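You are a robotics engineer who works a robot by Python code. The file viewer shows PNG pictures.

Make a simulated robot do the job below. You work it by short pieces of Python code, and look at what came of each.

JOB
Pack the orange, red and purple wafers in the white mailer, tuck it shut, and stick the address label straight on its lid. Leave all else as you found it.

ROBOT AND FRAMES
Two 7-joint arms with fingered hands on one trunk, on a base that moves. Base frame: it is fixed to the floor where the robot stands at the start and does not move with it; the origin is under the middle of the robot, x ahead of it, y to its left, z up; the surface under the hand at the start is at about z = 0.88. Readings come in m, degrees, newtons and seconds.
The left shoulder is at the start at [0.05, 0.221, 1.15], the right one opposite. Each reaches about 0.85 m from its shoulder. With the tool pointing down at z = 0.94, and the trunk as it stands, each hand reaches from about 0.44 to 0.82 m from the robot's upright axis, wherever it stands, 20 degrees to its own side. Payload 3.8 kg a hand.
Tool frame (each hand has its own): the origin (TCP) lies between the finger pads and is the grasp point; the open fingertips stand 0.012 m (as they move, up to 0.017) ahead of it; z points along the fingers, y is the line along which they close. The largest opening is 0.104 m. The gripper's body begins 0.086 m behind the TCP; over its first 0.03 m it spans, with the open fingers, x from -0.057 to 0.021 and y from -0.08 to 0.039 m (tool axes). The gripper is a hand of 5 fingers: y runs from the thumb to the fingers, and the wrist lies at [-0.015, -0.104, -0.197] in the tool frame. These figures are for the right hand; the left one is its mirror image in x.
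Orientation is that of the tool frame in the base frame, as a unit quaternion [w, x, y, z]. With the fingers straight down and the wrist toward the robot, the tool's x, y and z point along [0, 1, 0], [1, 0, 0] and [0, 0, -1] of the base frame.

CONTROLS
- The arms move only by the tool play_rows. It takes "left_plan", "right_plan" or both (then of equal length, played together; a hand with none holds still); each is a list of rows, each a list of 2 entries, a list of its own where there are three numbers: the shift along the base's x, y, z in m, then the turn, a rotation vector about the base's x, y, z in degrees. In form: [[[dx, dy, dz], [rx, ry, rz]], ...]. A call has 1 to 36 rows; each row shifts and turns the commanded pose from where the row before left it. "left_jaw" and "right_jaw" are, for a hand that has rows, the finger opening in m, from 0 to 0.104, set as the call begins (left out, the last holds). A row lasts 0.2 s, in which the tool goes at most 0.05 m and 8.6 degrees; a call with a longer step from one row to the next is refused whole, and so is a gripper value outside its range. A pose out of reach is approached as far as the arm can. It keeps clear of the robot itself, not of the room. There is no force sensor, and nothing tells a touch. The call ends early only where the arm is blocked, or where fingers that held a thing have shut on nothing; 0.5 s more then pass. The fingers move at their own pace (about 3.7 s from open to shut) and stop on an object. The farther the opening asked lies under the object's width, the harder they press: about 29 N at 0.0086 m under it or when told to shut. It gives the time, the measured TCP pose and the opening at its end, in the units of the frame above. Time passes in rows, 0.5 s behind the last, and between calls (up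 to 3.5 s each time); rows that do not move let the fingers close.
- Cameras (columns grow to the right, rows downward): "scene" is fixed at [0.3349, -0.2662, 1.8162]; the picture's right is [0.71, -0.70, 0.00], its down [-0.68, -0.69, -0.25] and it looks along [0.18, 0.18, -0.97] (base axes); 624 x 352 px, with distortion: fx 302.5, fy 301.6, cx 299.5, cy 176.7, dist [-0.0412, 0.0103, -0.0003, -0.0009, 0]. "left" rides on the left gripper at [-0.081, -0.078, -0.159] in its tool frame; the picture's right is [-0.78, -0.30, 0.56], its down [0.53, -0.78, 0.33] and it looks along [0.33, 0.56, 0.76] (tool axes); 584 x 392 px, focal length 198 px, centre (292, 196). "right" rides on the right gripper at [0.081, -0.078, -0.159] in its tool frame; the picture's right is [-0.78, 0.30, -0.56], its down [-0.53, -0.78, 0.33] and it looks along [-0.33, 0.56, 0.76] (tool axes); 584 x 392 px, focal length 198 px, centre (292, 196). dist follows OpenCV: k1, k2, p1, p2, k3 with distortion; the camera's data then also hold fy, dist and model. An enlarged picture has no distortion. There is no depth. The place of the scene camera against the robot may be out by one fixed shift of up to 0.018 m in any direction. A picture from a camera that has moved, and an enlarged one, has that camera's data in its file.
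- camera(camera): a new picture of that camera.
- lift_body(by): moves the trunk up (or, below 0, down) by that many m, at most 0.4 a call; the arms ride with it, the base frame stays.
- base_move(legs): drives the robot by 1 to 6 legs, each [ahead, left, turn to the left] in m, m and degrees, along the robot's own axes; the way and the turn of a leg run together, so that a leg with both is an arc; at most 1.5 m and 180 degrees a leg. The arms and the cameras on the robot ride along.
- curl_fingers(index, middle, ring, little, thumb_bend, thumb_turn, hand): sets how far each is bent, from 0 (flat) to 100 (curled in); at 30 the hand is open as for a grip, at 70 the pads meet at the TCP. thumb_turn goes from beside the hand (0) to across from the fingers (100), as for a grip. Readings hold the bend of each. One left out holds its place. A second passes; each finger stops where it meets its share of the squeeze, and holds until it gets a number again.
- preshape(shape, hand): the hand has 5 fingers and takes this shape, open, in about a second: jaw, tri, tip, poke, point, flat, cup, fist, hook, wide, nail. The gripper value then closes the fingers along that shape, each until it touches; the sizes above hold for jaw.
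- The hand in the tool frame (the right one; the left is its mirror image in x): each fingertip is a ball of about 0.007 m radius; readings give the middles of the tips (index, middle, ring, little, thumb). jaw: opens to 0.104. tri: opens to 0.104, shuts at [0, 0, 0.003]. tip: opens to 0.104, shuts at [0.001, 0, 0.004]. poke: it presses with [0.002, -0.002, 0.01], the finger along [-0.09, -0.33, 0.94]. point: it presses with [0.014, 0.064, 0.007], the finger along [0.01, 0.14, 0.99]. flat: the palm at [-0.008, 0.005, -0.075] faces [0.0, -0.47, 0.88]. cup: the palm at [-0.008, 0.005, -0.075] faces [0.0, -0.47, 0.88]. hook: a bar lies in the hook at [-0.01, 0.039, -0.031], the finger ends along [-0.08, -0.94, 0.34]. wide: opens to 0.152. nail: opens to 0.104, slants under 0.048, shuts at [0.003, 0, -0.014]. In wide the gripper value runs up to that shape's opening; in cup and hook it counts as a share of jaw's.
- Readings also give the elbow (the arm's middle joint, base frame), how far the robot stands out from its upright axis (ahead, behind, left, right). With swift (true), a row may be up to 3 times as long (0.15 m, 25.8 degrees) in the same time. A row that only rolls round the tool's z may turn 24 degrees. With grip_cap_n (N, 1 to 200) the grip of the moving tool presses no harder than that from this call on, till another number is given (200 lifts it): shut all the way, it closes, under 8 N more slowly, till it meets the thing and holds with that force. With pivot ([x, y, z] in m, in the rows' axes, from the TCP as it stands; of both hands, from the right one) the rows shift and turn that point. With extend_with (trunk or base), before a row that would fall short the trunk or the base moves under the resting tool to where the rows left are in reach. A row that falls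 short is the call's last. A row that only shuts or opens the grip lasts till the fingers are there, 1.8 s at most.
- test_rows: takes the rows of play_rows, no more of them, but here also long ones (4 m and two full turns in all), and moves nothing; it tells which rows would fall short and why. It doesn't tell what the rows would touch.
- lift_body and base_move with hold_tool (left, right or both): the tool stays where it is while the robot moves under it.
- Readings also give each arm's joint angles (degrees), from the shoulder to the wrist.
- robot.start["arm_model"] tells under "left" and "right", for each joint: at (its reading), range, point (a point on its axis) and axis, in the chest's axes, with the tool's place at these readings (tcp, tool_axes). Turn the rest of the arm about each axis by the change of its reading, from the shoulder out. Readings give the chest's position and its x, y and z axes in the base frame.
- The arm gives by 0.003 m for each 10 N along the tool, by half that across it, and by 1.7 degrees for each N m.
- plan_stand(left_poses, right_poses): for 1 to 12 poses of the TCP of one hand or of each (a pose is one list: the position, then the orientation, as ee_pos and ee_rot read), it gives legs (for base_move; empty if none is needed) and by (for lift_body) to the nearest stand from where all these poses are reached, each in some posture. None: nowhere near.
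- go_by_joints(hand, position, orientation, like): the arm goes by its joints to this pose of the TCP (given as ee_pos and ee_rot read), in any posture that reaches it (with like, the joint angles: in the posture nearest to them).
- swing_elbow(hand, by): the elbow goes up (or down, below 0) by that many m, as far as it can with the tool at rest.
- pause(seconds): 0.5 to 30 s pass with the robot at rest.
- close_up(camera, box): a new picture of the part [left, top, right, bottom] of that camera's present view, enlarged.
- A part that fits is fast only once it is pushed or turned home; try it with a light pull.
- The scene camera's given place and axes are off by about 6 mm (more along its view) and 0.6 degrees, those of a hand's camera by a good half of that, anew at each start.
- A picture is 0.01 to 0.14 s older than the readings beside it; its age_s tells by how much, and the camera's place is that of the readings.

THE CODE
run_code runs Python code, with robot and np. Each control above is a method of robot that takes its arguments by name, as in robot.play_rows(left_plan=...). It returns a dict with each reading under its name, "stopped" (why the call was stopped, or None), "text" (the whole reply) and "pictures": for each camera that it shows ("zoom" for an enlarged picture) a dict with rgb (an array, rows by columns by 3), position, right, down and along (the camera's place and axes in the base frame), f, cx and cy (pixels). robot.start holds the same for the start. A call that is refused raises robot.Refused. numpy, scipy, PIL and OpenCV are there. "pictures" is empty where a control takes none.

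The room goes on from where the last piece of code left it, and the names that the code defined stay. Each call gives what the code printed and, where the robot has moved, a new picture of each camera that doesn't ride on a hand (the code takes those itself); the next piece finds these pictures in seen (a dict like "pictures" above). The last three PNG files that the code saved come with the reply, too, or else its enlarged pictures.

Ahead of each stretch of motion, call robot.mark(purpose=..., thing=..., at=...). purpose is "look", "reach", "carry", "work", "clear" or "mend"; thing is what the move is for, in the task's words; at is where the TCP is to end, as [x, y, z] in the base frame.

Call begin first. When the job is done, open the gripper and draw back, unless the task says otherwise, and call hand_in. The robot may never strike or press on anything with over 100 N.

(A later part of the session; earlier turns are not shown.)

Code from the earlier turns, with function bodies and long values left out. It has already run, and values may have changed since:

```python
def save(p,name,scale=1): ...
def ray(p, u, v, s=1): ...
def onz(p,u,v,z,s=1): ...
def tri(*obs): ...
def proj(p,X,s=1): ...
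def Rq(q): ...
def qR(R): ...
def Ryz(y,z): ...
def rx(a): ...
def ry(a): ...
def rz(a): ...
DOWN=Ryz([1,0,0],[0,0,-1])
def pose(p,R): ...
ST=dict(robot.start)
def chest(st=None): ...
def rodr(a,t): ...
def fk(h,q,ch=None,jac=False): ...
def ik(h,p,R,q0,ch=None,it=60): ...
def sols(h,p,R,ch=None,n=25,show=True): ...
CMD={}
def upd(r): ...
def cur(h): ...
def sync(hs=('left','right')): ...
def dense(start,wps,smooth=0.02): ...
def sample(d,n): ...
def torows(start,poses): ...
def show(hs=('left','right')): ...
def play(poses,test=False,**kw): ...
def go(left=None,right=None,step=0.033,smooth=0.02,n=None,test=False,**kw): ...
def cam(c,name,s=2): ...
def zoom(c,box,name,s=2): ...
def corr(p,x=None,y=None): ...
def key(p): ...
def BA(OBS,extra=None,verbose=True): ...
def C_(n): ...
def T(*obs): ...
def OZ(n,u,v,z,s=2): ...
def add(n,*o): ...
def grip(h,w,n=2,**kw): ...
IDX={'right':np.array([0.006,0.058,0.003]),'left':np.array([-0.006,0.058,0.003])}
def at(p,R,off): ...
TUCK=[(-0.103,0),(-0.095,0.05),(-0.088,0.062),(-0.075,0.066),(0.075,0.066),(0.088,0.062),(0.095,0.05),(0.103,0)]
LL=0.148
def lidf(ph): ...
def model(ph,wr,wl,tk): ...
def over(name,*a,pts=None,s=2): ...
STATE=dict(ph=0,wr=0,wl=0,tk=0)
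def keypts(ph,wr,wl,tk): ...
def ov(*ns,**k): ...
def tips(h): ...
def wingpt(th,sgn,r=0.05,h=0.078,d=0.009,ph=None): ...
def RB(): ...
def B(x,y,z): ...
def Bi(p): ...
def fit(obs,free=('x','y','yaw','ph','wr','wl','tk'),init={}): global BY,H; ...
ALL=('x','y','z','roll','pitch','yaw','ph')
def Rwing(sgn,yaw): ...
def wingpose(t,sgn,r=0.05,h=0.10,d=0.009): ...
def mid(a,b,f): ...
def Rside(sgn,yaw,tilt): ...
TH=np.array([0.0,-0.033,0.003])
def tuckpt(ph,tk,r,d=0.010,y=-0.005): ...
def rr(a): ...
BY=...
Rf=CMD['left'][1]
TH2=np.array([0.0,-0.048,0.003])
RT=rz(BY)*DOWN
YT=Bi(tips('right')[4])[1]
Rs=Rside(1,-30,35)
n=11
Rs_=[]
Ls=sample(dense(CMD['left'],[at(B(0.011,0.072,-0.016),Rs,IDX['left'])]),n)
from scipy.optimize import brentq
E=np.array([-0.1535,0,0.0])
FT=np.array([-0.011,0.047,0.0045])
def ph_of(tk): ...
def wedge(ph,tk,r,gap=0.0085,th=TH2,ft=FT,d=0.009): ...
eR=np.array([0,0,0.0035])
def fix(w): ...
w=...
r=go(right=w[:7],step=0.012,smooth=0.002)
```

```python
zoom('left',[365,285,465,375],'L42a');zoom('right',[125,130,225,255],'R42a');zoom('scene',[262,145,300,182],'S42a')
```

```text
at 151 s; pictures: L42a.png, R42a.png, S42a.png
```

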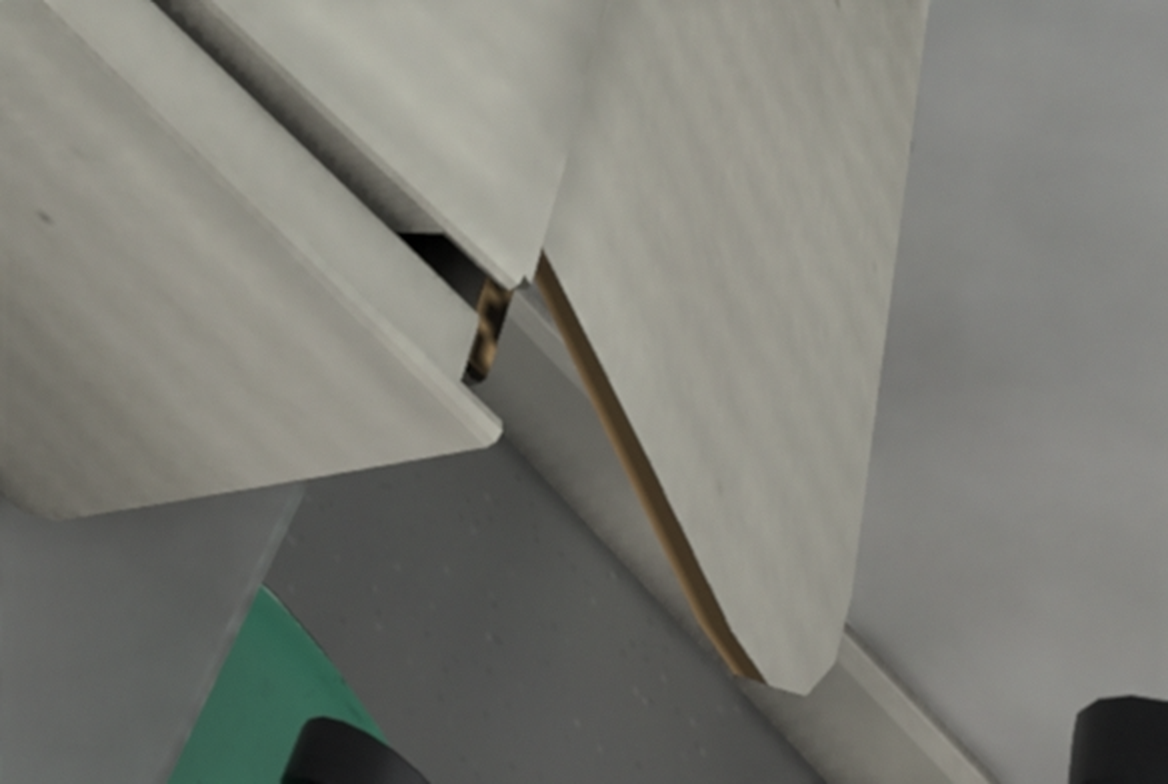

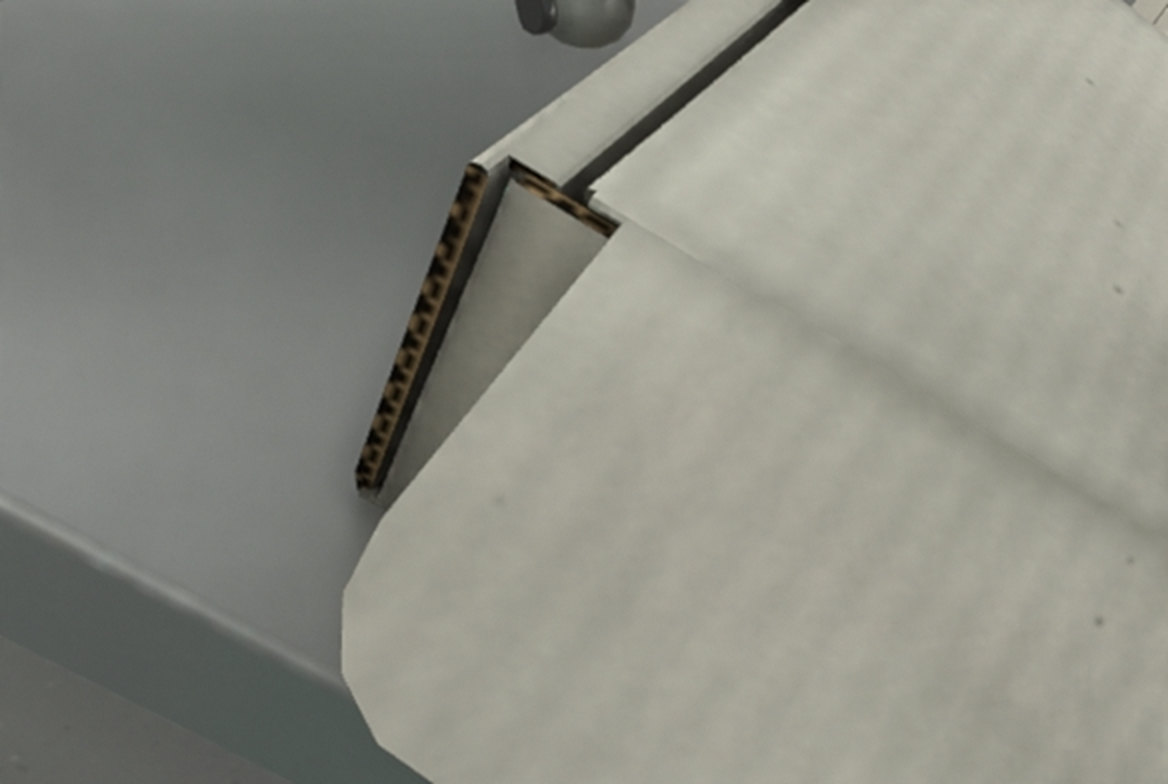

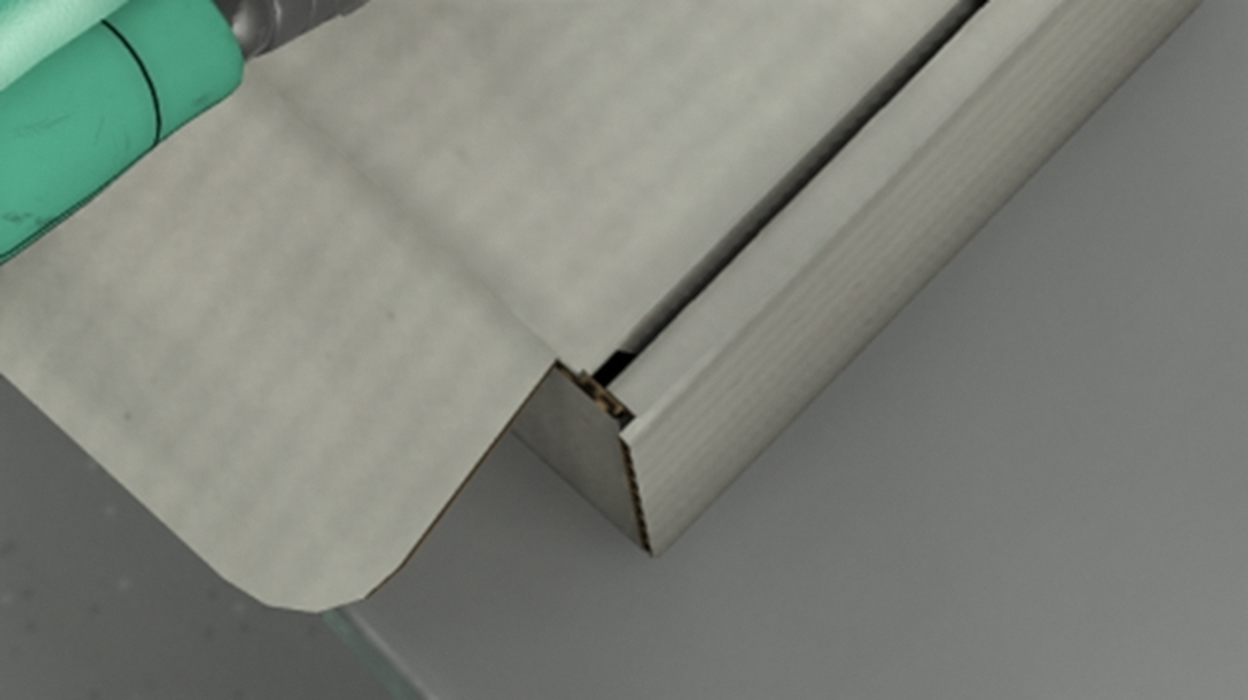

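```python
for nm,o in dict(lidcorner=[('L42a',524,279),('R42a',592,189)],wallouter=[('L42a',484,380),('R42a',511,174)],wallinner=[('L42a',462,378),('R42a',511,157)],sideend=[('L42a',499,436),('R42a',472,162)],flaproot=[('L42a',544,250),('R42a',622,224)],flapA=[('L42a',765,683),('R42a',344,592)],flapB=[('L42a',806,694),('R42a',343,676)],flapC=[('L42a',836,664),('R42a',378,742)],foot=[('L42a',62,519),('R42a',356,490)]).items():
    p,e=T(*o);print(nm,Bi(p),e)
print([Bi(OZ('S42a',*uv,z)) for uv,z in [((628,443),.956),((624,425),.956),((636,418),.956),((585,372),.961),((557,361),.961)]])
print('hinge L',Bi(T(('L42',539,396),('R42',467,216))[0]),'side back end',Bi(T(('L42',520,400),('R42',455,205))[0]),Bi(OZ('S42',731,452,.958)),Bi(OZ('S42',610,343,.958)))
```

```text
lidcorner [-0.1512  0.1051  0.004 ] [0.0019 0.0019]
wallouter [-0.1527  0.1132  0.0005] [0.002 0.002]
wallinner [-0.1507  0.1148  0.0008] [0.0018 0.0018]
sideend [-0.1549  0.1167  0.001 ] [0.002 0.002]
flaproot [-0.1527  0.1001  0.003 ] [0.0019 0.0019]
flapA [-0.1976  0.0984 -0.022 ] [0.0017 0.0017]
flapB [-0.2042  0.0934 -0.0254] [0.0017 0.0017]
flapC [-0.2082  0.0868 -0.0273] [0.0016 0.0016]
foot [-0.1561  0.1152 -0.0687] [0.0017 0.0017]
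[array([-0.1554, -0.1213, -0.0006]), array([-0.1537, -0.1188, -0.0006]), array([-0.1516, -0.1194, -0.0006]), array([-0.1524, -0.1096,  0.0044]), array([-0.1541, -0.1052,  0.0044])]
hinge L [-0.0043  0.1096  0.0012] side back end [-0.0014  0.1194  0.0013] [-0.0049 -0.1116  0.0014] [-0.0014  0.0013  0.0014]
at 151 s; pictures: none, as the robot has not moved
```

```python
LL=0.150;TL=0.066;TUCK[:]=[(-0.102,0),(-0.100,0.053),(-0.095,0.061),(-0.088,0.066),(0.088,0.066),(0.095,0.061),(0.100,0.053),(0.102,0)]
path=[(ph_of(50),50,0.051,.010),(ph_of(60),60,0.050,.011),(ph_of(70),70,0.049,.012),(ph_of(80),80,0.048,.013),(77,86,0.047,.013),(72,91,0.046,.013)]
w=[fix(wedge(*a,d=0.007)[0]) for a in path]
for a,x in zip(path,w): print(np.round(a,3),round(wedge(*a)[1]),Bi(x[0]+eR+x[1].apply(TH2)))
r=go(right=w,step=0.009,smooth=0.002)
STATE.update(ph=72,tk=91)
cam('left','L43');cam('right','R43');zoom('scene',[200,35,380,185],'S43');ov('L43','R43','S43');print([Bi(t) for t in tips('right')],ST['right_bend'])
```

```text
[87.63  50.     0.051  0.01 ] 26 [-0.1894 -0.0076 -0.0268]
[86.773 60.     0.05   0.011] 29 [-0.183  -0.0076 -0.0295]
[85.298 70.     0.049  0.012] 32 [-0.1763 -0.0076 -0.0293]
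[82.285 80.     0.048  0.013] 31 [-0.1699 -0.0076 -0.0235]
[77.    86.     0.047  0.013] 26 [-0.1666 -0.0076 -0.0092]
[72.    91.     0.046  0.013] 21 [-0.1628 -0.0076  0.0044]
t 154.8 stopped None
right [0.5017 0.0696 0.9804] err mm [-0.7 -0.3  2.6] deg 0.3 w 0.0791 q [107.9, 31.6, -102.3, 131.1, 33.8, -88.2, 101.7] elb [0.354, -0.2785, 1.1851]
[array([-0.0739, -0.0021,  0.0356]), array([-0.0747, -0.0184,  0.037 ]), array([-0.0756, -0.0363,  0.0407]), array([-0.0806, -0.0502,  0.0545]), array([-0.1609, -0.008 ,  0.0051])] [39.0, 39.0, 39.0, 39.0, 41.0, 99.0]
at 155 s; pictures: scene, L43.png, R43.png, S43.png
```

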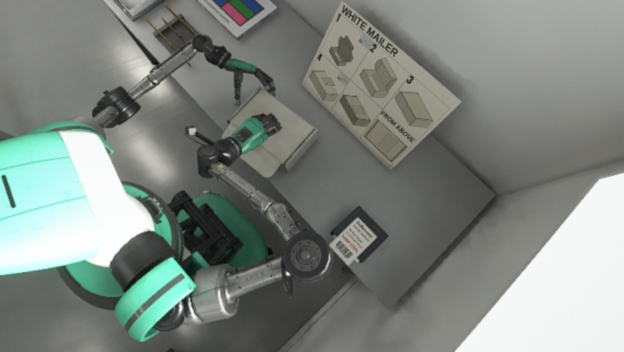

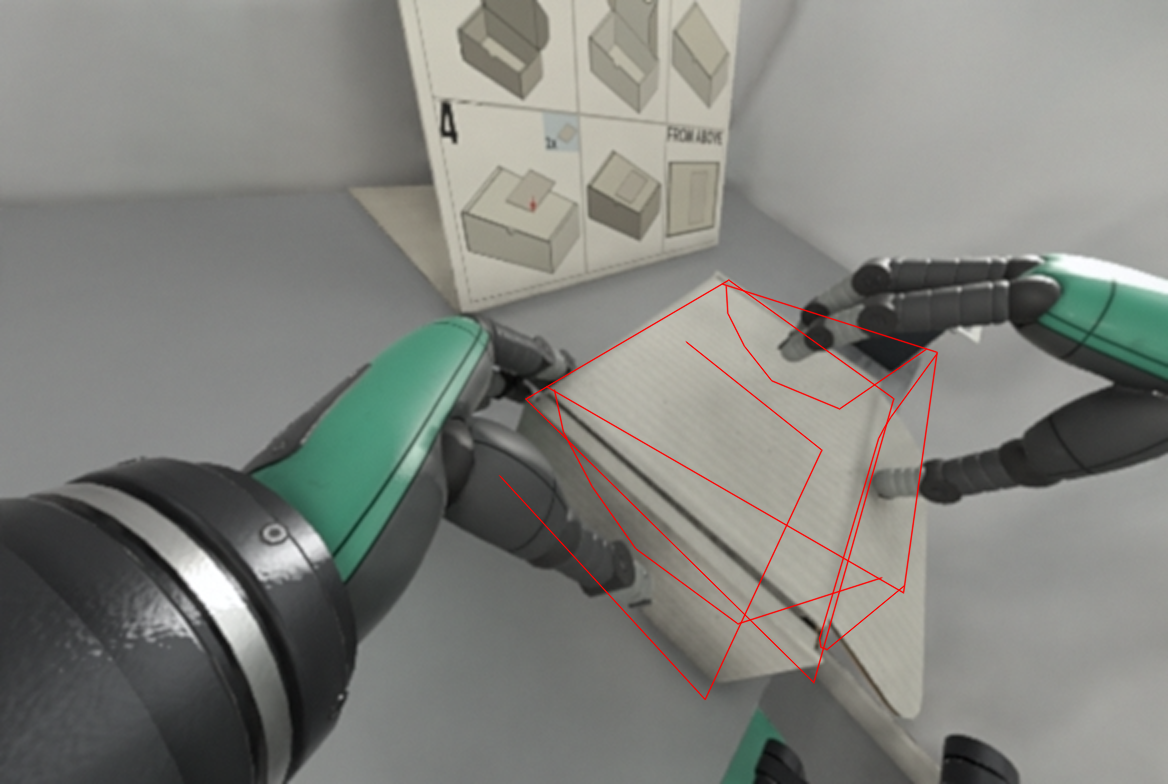

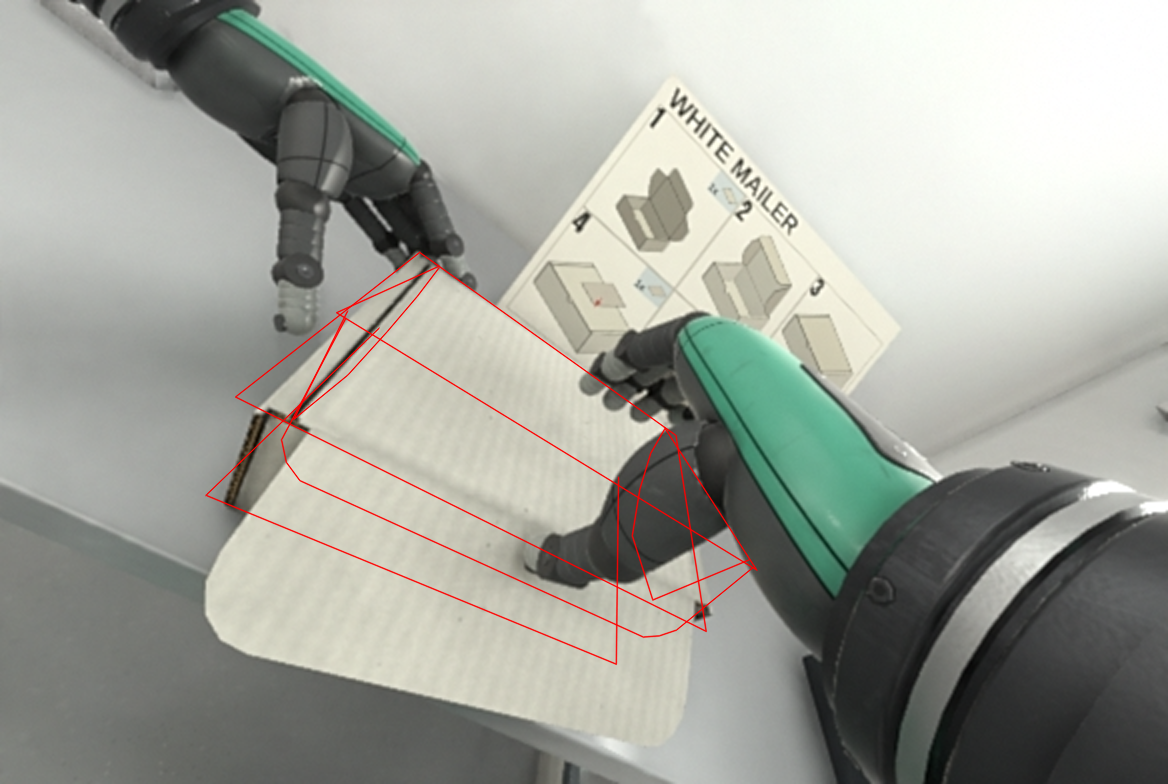

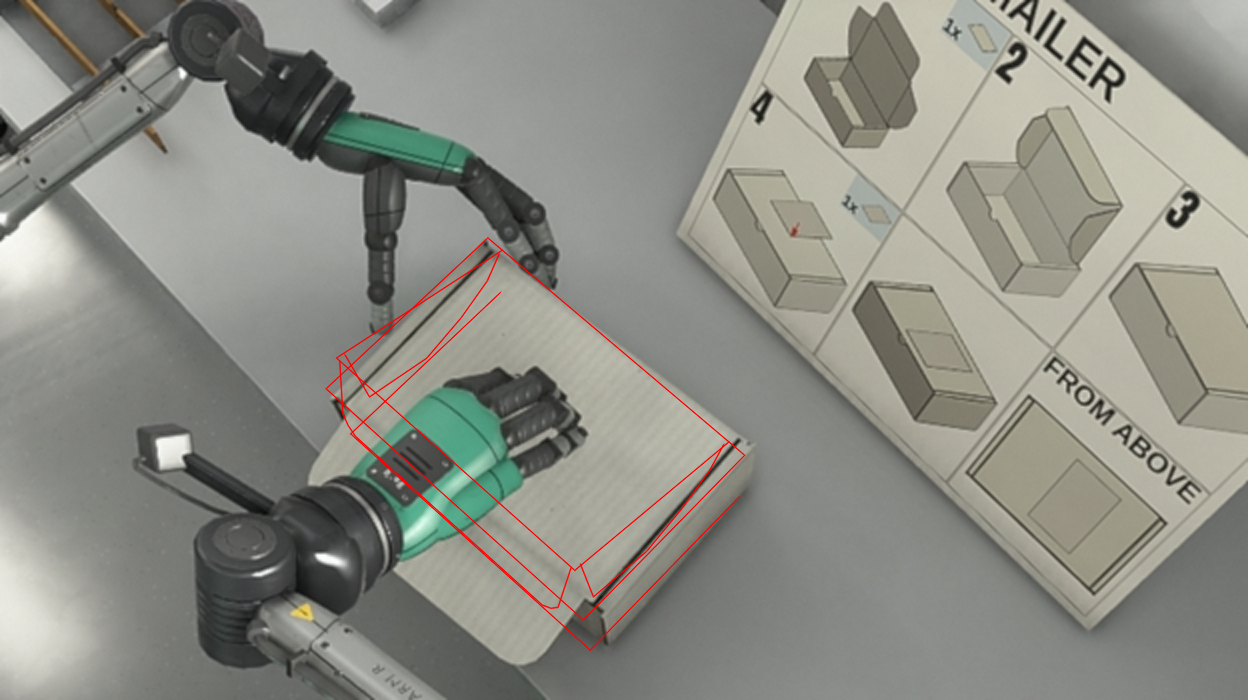

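```python
fit([('FLt','R43',255,410),('FLb','R43',223,503),('BLt','R43',418,252),('FLt','L43',823,663),('FLb','L43',720,683),('BLt','L43',527,398),('FLt','S43',332,402),('BRt','S43',756,445),('FRb','S43',607,646),('tL-tR','R43',300,667),('tL-tR','R43',600,737),('tL-tR','L43',927,520),('tL-tR','L43',923,670)],free=('x','y','yaw','tk'),init=dict(ph=89,tk=25))
print([Bi(t) for t in tips('right')],[Bi(t) for t in tips('left')],ST['left_bend'])
YT=0.06;R10=rz(BY)*ry(-5)*DOWN
w=[fix(at(B(-0.175,0.0,0.025),mid(CMD['right'][1],R10,.5),TH2)),fix(at(B(-0.198,YT,0.022),R10,TH2))]
robot.mark(purpose='mend',thing="mailer's front flap",at=[float(v) for v in w[-1][0]])
r=go(right=w,step=0.02,smooth=0.005)
cam('left','L44');cam('right','R44');zoom('scene',[200,35,380,185],'S44');ov('L44','R44','S44');print([Bi(t) for t in tips('right')],ST['right_bend'])
```

```text
{'x': 625.0, 'y': 84.3, 'z': 956.0, 'roll': 0.0, 'pitch': 0.0, 'yaw': 6.2, 'ph': 89.0, 'wr': 88.0, 'wl': 88.0, 'tk': 20.7} [1.5 1.5 1.7 0.9 2.8 2.7 2.5 1.8 0.4 1.7 1.2 0.1 0.1]
[array([-0.0779,  0.0022,  0.0362]), array([-0.0795, -0.0141,  0.0376]), array([-0.0813, -0.0319,  0.0413]), array([-0.087 , -0.0456,  0.0551]), array([-0.1652,  0.0005,  0.0057])] [array([ 0.0074,  0.0713, -0.015 ]), array([ 0.0153,  0.0786, -0.0291]), array([ 0.0231,  0.0881, -0.0417]), array([ 0.0341,  0.1104, -0.0437]), array([-0.0868,  0.139 , -0.0197])] [32.0, 30.0, 30.0, 30.0, 33.0, 97.0]
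t 156.9 stopped None
right [0.4676 0.127  0.9855] err mm [-1.4 -0.6  3.8] deg 0.2 w 0.08 q [108.1, 21.0, -94.0, 120.4, 56.0, -88.0, 95.1] elb [0.3691, -0.2264, 1.1964]
[array([-0.1043,  0.065 ,  0.0279]), array([-0.1048,  0.0487,  0.0295]), array([-0.1047,  0.0308,  0.0334]), array([-0.1057,  0.017 ,  0.0482]), array([-0.1986,  0.0592,  0.0226])] [39.0, 39.0, 39.0, 39.0, 40.0, 99.0]
at 157 s; pictures: scene, L44.png, R44.png, S44.png
```

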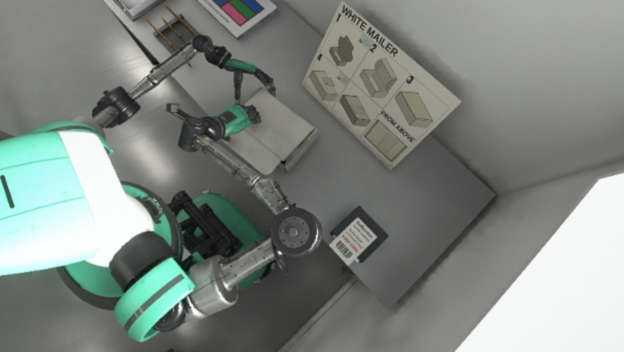

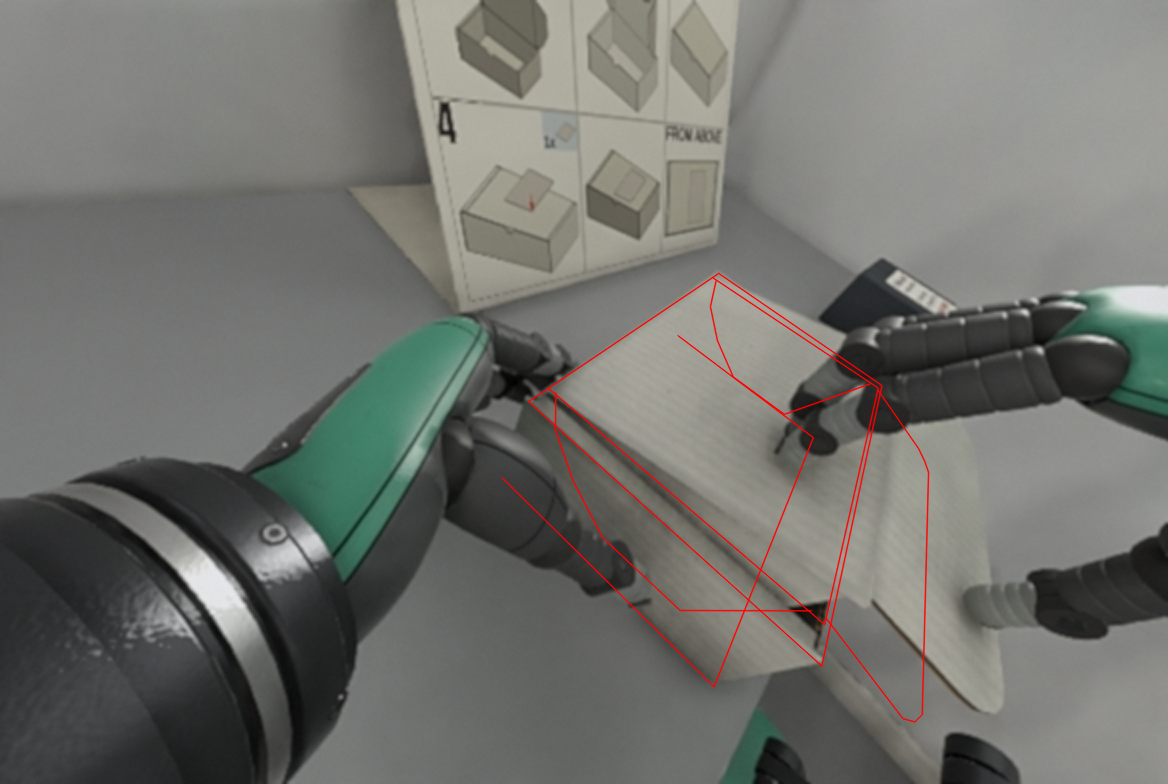

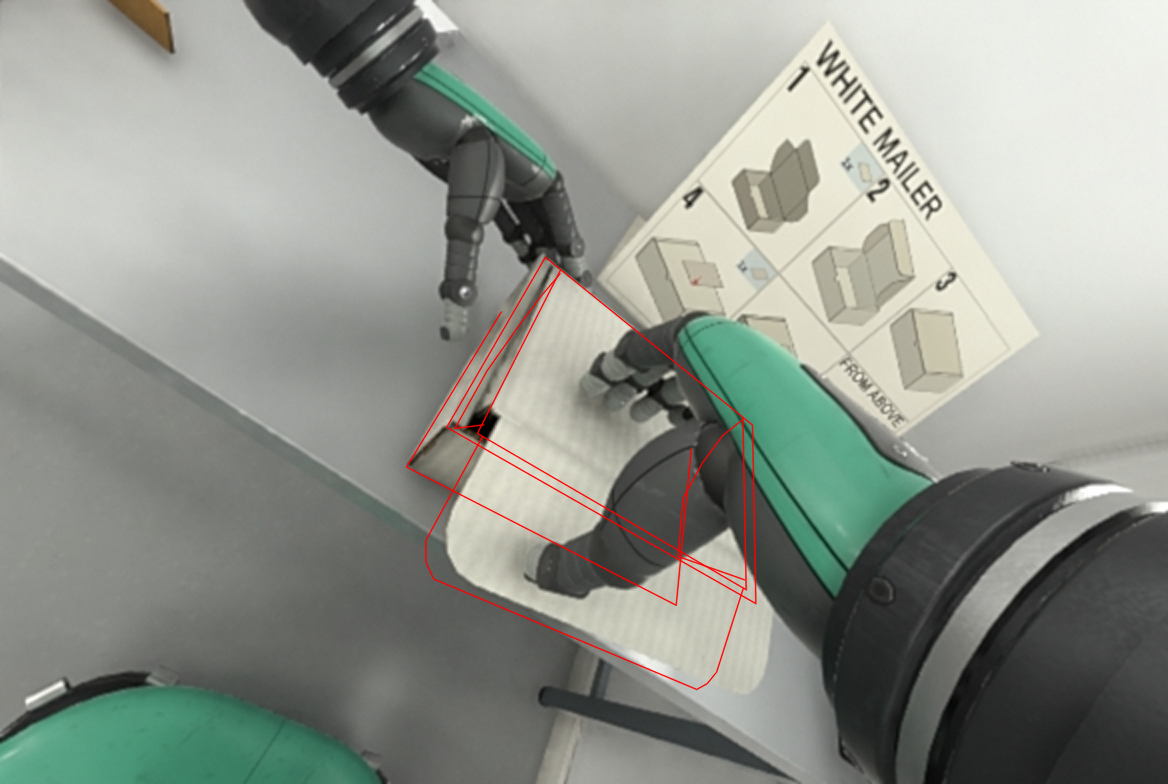

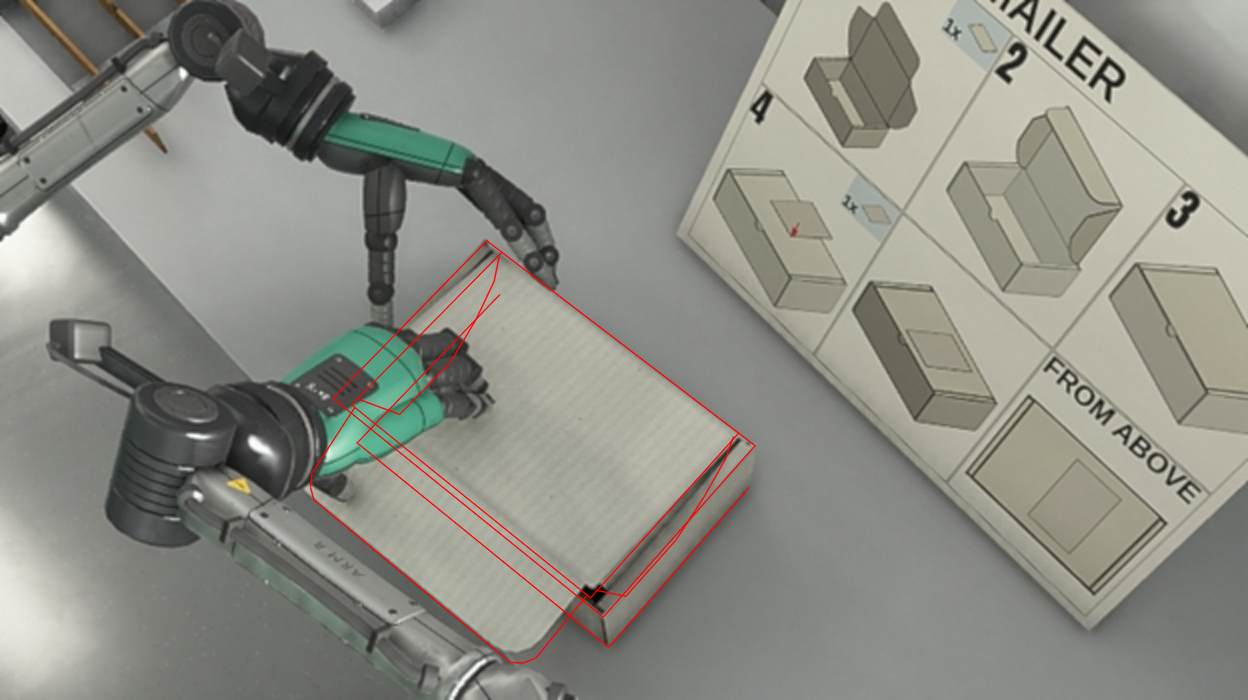

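```python
fit([('FLt','R44',446,428),('FLb','R44',407,467),('BLt','R44',545,257),('FLt','L44',823,663),('FLb','L44',718,684),('BLt','L44',527,398),('BRt','S44',756,445),('FRb','S44',607,646),('lidL','L44',868,606),('lidL','R44',494,410),('tL-tR','R44',500,594),('tL-tR','R44',700,680),('tL-tR','L44',980,500),('tL-tR','L44',1001,680)],free=('x','y','yaw','ph','tk'),init=dict(ph=81,tk=18))
zoom('left',[440,230,584,370],'L44a');zoom('right',[240,190,380,320],'R44a');zoom('scene',[225,45,285,115],'S44a')
```

```text
{'x': 625.0, 'y': 84.2, 'z': 956.0, 'roll': 0.0, 'pitch': 0.0, 'yaw': 6.3, 'ph': 80.3, 'wr': 88.0, 'wl': 88.0, 'tk': 20.8} [0.6 0.2 0.6 0.6 1.4 2.6 1.8 0.5 1.  1.6 0.3 0.2 0.  0. ]
at 157 s; pictures: L44a.png, R44a.png, S44a.png
```

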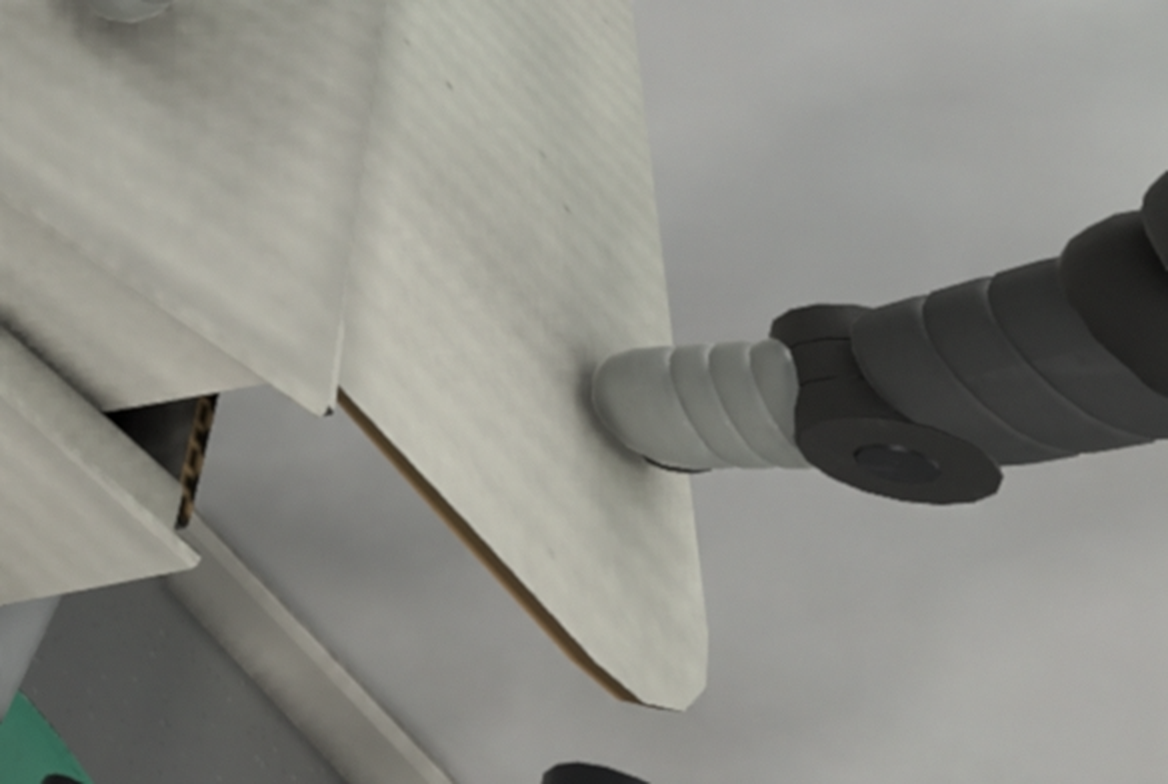

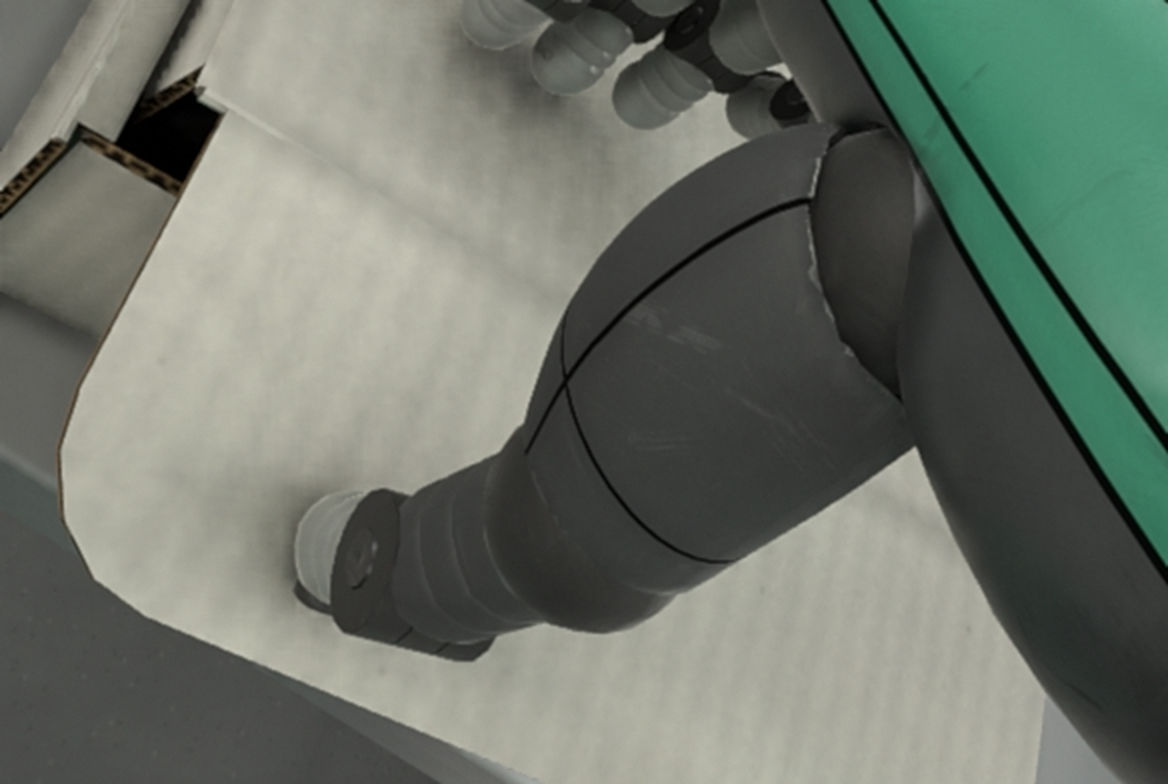

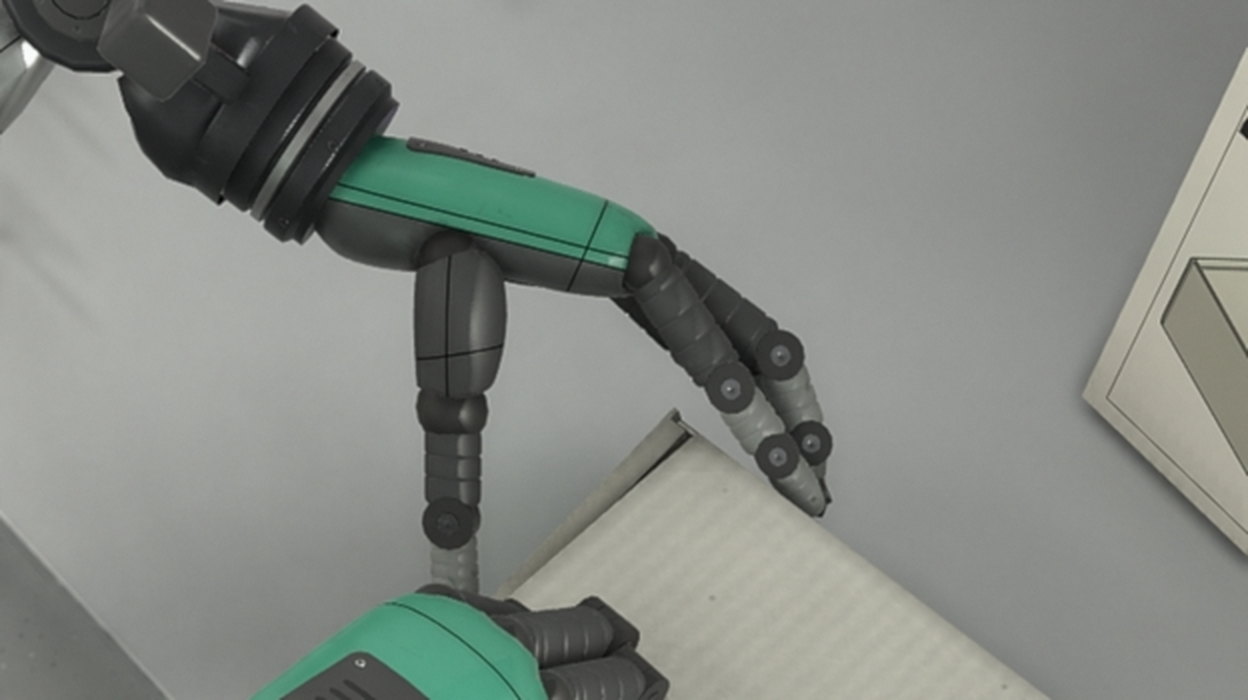

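```python
def tool(h,p): q,R=cur(h);return R.inv().apply(np.array(p)-q)
p,e=T(('L44a',897,462),('R44a',360,554));print('IP disc',tool('right',p),e)
p,e=T(('L44a',650,403),('R44a',345,548));print('tip',tool('right',p),e,ST['right_fingertips'][4])
p,e=T(('L44a',1150,310),('R44a',595,520));print('MP',tool('right',p),e)
def onx(name,u,v,h,x):
    o,d=ray(C_(name),u,v,2);q,R=cur(h);o=R.inv().apply(o-q);d=R.inv().apply(d);return o+d*(x-o[0])/d[0]
print('left thumb IP',onx('S44a',448,523,'left',-0.010),'MP',onx('S44a',452,410,'left',0),'base',onx('S44a',455,260,'left',0),'idx MCP',onx('S44a',650,260,'left',-0.012),'PIP',onx('S44a',730,389,'left',-0.017),'DIP',onx('S44a',777,456,'left',-0.014),'tip',onx('S44a',812,500,'left',-0.006),ST['left_fingertips'])
print('own cam: IP',onx('L44',626,562,'left',-0.011),'tip',onx('L44',633,583,'left',0))
```

```text
IP disc [ 0.0088 -0.0502 -0.02  ] [0.0007 0.0007]
tip [-0.0008 -0.0456  0.0033] [0.0009 0.0009] [-0.0003, -0.0472, 0.0028]
MP [-0.001  -0.043  -0.0491] [0.0004 0.0004]
left thumb IP [-0.01   -0.0564 -0.0204] MP [ 0.     -0.0447 -0.0527] base [ 0.     -0.0297 -0.0954] idx MCP [-0.012   0.0288 -0.0803] PIP [-0.017   0.0417 -0.0371] DIP [-0.014   0.0505 -0.0134] tip [-0.006   0.0581  0.0033] [[-0.006, 0.0585, 0.0023], [0.0105, 0.0586, 0.0034], [0.0278, 0.06, 0.0006], [0.0436, 0.0572, -0.0185], [0.0001, -0.06, 0.0017]]
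own cam: IP [-0.011  -0.0539 -0.0195] tip [-0.     -0.0581  0.0022]
at 157 s; pictures: none, as the robot has not moved
```

```python
robot.mark(purpose='reach',thing="mailer's front flap",at=[float(v) for v in B(-0.165,YT,0.025)])
upd(robot.curl_fingers(index=29,middle=29,ring=29,little=29,thumb_bend=25,hand='right'));print(ST['right_fingertips'],ST['right_bend'])
TH3=np.array(ST['right_fingertips'][4]);TH3[0]=0;FT3=np.array(ST['right_fingertips'][1])
def Rt(t): return rz(BY)*ry(-t)*DOWN
w=[fix(at(B(-0.228,YT,0.025),Rt(7),TH3)),fix(at(B(-0.228,YT,0.003),Rt(17),TH3))]
print([Bi(x[0]+eR+x[1].apply(FT3)) for x in w])
r=go(right=w,step=0.014,smooth=0.002)
cam('left','L45');cam('right','R45');ov('L45','R45');zoom('left',[440,230,584,370],'L45a');print([Bi(t) for t in tips('right')],ST['right_bend'])
```

```text
[[0.0056, 0.057, 0.0029], [-0.011, 0.0625, 0.004], [-0.0286, 0.0613, -0.0011], [-0.0431, 0.0585, -0.019], [-0.0023, -0.0645, -0.001]] [30.0, 28.0, 29.0, 29.0, 36.0, 96.0]
[array([-0.1013,  0.049 ,  0.0355]), array([-0.1051,  0.049 ,  0.0353])]
t 160.0 stopped None
right [0.4531 0.126  0.9767] err mm [-0.3  0.2  3.3] deg 0.2 w 0.1109 q [109.4, 19.3, -100.5, 129.3, 41.7, -92.7, 106.8] elb [0.3741, -0.2201, 1.2049]
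[array([-0.107 ,  0.0666,  0.0365]), array([-0.1047,  0.0492,  0.0366]), array([-0.1071,  0.0326,  0.0394]), array([-0.118 ,  0.0172,  0.0569]), array([-0.2271,  0.0579,  0.0022])] [28.0, 28.0, 28.0, 29.0, 28.0, 98.0]
at 160 s; pictures: scene, L45.png, R45.png, L45a.png
```

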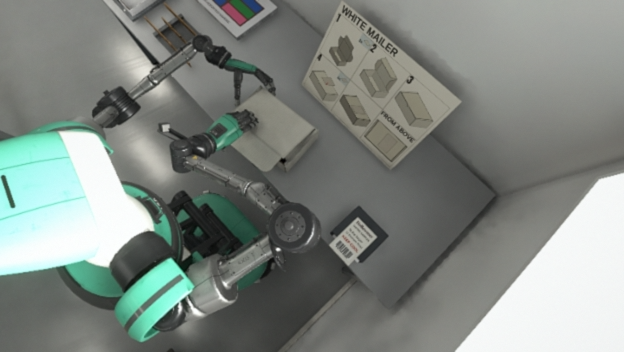

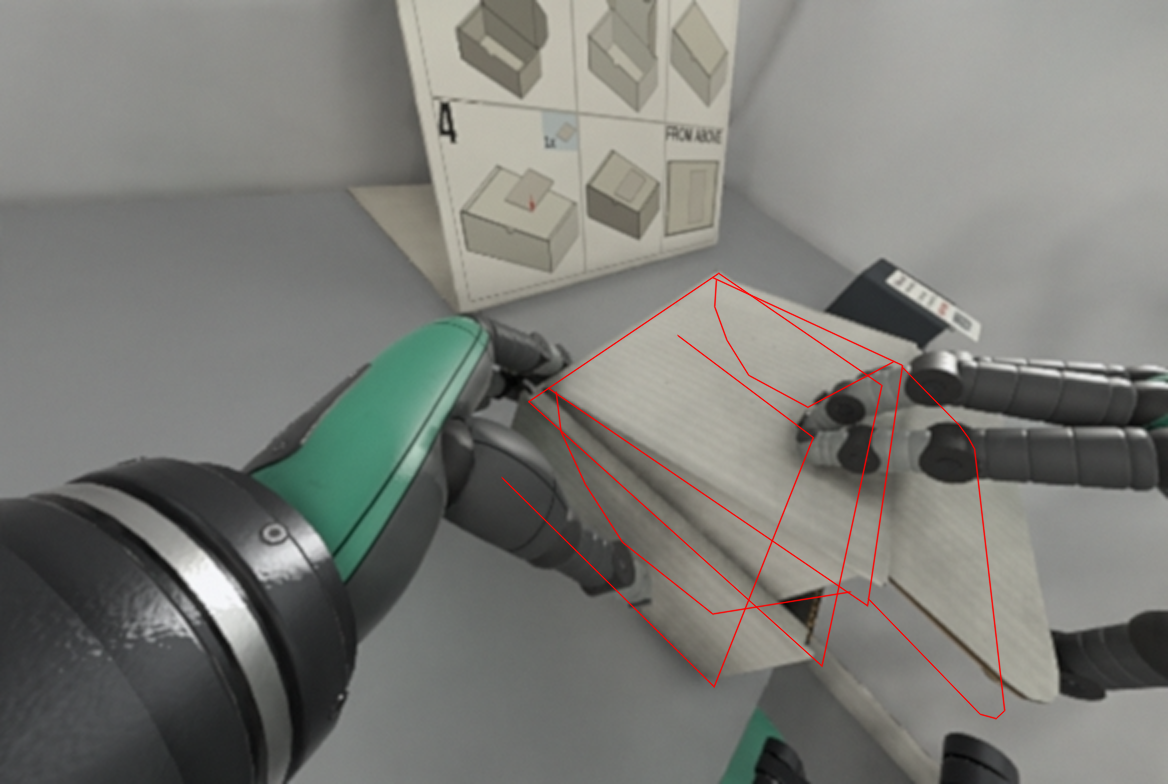

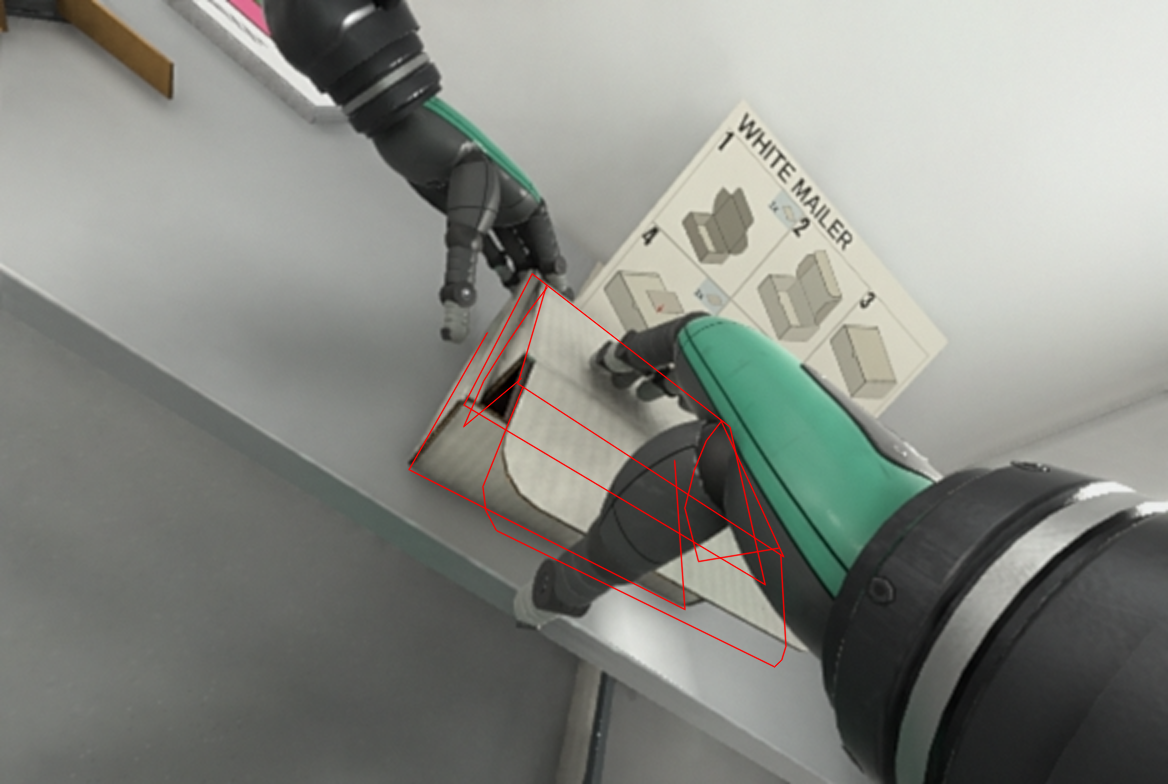

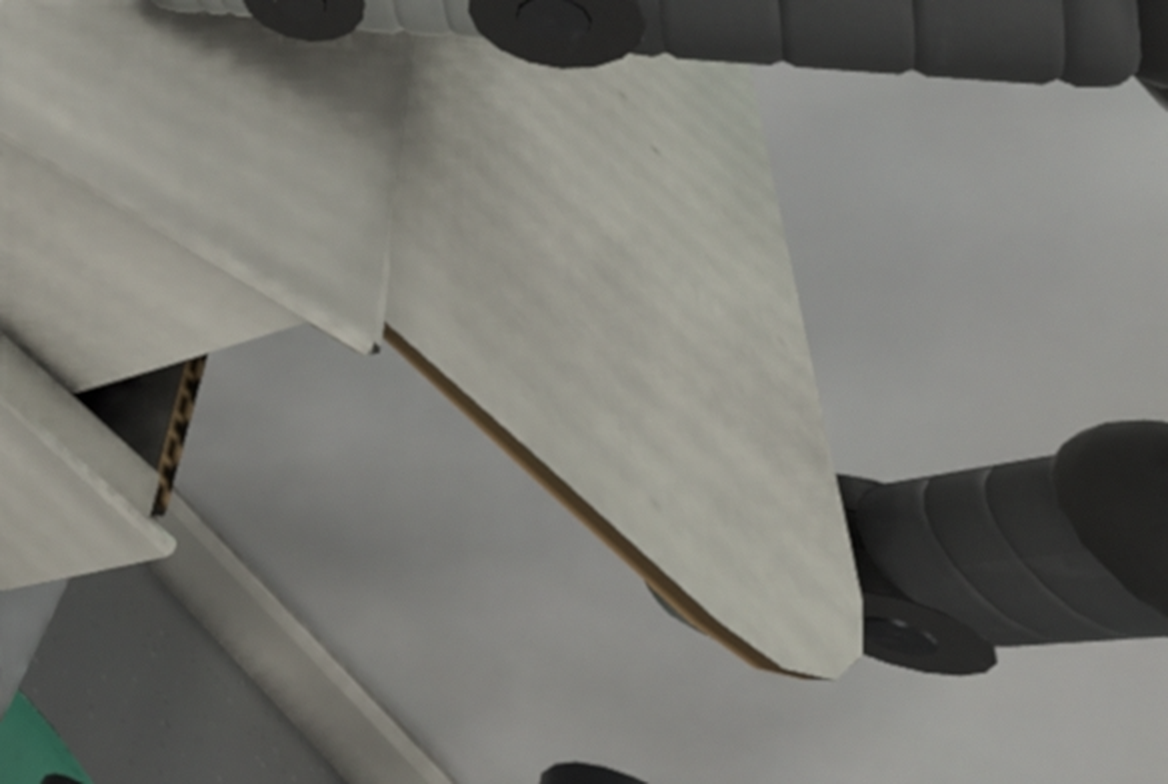

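```python
fit([('FLt','R45',460,401),('FLb','R45',408,466),('BLt','R45',530,275),('FLt','L45',816,658),('FLb','L45',713,678),('BLt','L45',521,392),('lidL','L45',880,586),('lidL','R45',526,353),('tL-tR','R45',560,524),('tL-tR','R45',750,625),('tL-tR','L45a',780,200),('tL-tR','L45a',850,540)],free=('x','y','yaw','ph','tk'),init=dict(ph=75,tk=20))
def edge(ph,tk): return LL*lidf(ph)[0]+TL*lidf(ph+tk)[0]
def from_edge(x,z):
    d=np.hypot(x,z);tk=np.degrees(np.arccos((d*d-LL**2-TL**2)/(2*LL*TL)))
    return np.degrees(np.arctan2(-x,z))-np.degrees(np.arctan2(TL*np.sin(np.radians(tk)),LL+TL*np.cos(np.radians(tk)))),tk
print(edge(STATE['ph'],STATE['tk']),[Bi(t) for t in tips('right')],ST['right_fingertips'])
TH3=np.array(ST['right_fingertips'][4]);FT3=np.array(ST['right_fingertips'][1])
def edgepose(x,z,below=0.009,gap=0.0115,tmin=0):
    ph,tk=from_edge(x,z);p=B(x-0.0075,YT,z-below);n=lidf(ph)[1]
    t=max(tmin,brentq(lambda t:Bi(p+Rt(t).apply(FT3-TH3))@n-gap,-20,50));print(x,z,round(ph,1),round(tk,1),'tilt',round(t,1))
    return fix(at(p,Rt(t),TH3))
w0=edgepose(-0.211,0.028,gap=0.008);w0=(w0[0]+rz(BY).apply([-0.005,0,0]),w0[1])
w=[w0,edgepose(-0.210,0.027,gap=0.008),edgepose(-0.205,0.025),edgepose(-0.198,0.023),edgepose(-0.19,0.022),edgepose(-0.18,0.021)]
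robot.mark(purpose='work',thing="mailer's front flap",at=[float(v) for v in edgepose(-0.14,0.018,tmin=17)[0]])
r=go(right=w,step=0.008,smooth=0.001)
STATE.update(zip(('ph','tk'),from_edge(-0.18,0.021)))
cam('left','L46');cam('right','R46');zoom('scene',[200,35,380,185],'S46');ov('L46','R46','S46');print([Bi(t) for t in tips('right')],ST['right_bend'],ST['left_bend'])
```

```text
{'x': 625.6, 'y': 83.8, 'z': 956.0, 'roll': 0.0, 'pitch': 0.0, 'yaw': 5.4, 'ph': 75.2, 'wr': 88.0, 'wl': 88.0, 'tk': 18.5} [1.5 1.1 2.6 2.  3.4 4.1 0.9 2.6 1.7 0.4 0.5 0.4]
[-0.2109  0.      0.034 ] [array([-0.1086,  0.0655,  0.0365]), array([-0.1061,  0.0481,  0.0366]), array([-0.1081,  0.0315,  0.0394]), array([-0.1189,  0.0158,  0.0569]), array([-0.2286,  0.0549,  0.0022])] [[0.0064, 0.0613, 0.0024], [-0.011, 0.0635, 0.003], [-0.0276, 0.0621, -0.0003], [-0.0431, 0.0568, -0.0203], [-0.0024, -0.0636, -0.0003]]
-0.211 0.028 76.0 21.3 tilt 7.0
-0.21 0.027 75.2 24.8 tilt 8.0
-0.205 0.025 71.9 37.1 tilt 12.7
-0.198 0.023 68.8 49.4 tilt 15.2
-0.19 0.022 65.9 60.6 tilt 16.5
-0.18 0.021 63.0 72.4 tilt 17.0
-0.14 0.018 56.7 110.5 tilt 17
t 163.5 stopped None
right [0.4911 0.1339 0.9864] err mm [-2.6 -0.2  3.6] deg 0.4 w 0.1104 q [109.7, 18.9, -99.5, 121.9, 43.2, -88.4, 101.7] elb [0.3728, -0.22, 1.201]
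[array([-0.0709,  0.0694,  0.0464]), array([-0.068 ,  0.0534,  0.0452]), array([-0.0697,  0.0353,  0.0487]), array([-0.0804,  0.0198,  0.0664]), array([-0.1911,  0.0616,  0.0121])] [28.0, 28.0, 28.0, 29.0, 37.0, 98.0] [30.0, 30.0, 30.0, 30.0, 33.0, 97.0]
at 164 s; pictures: scene, L46.png, R46.png, S46.png
```

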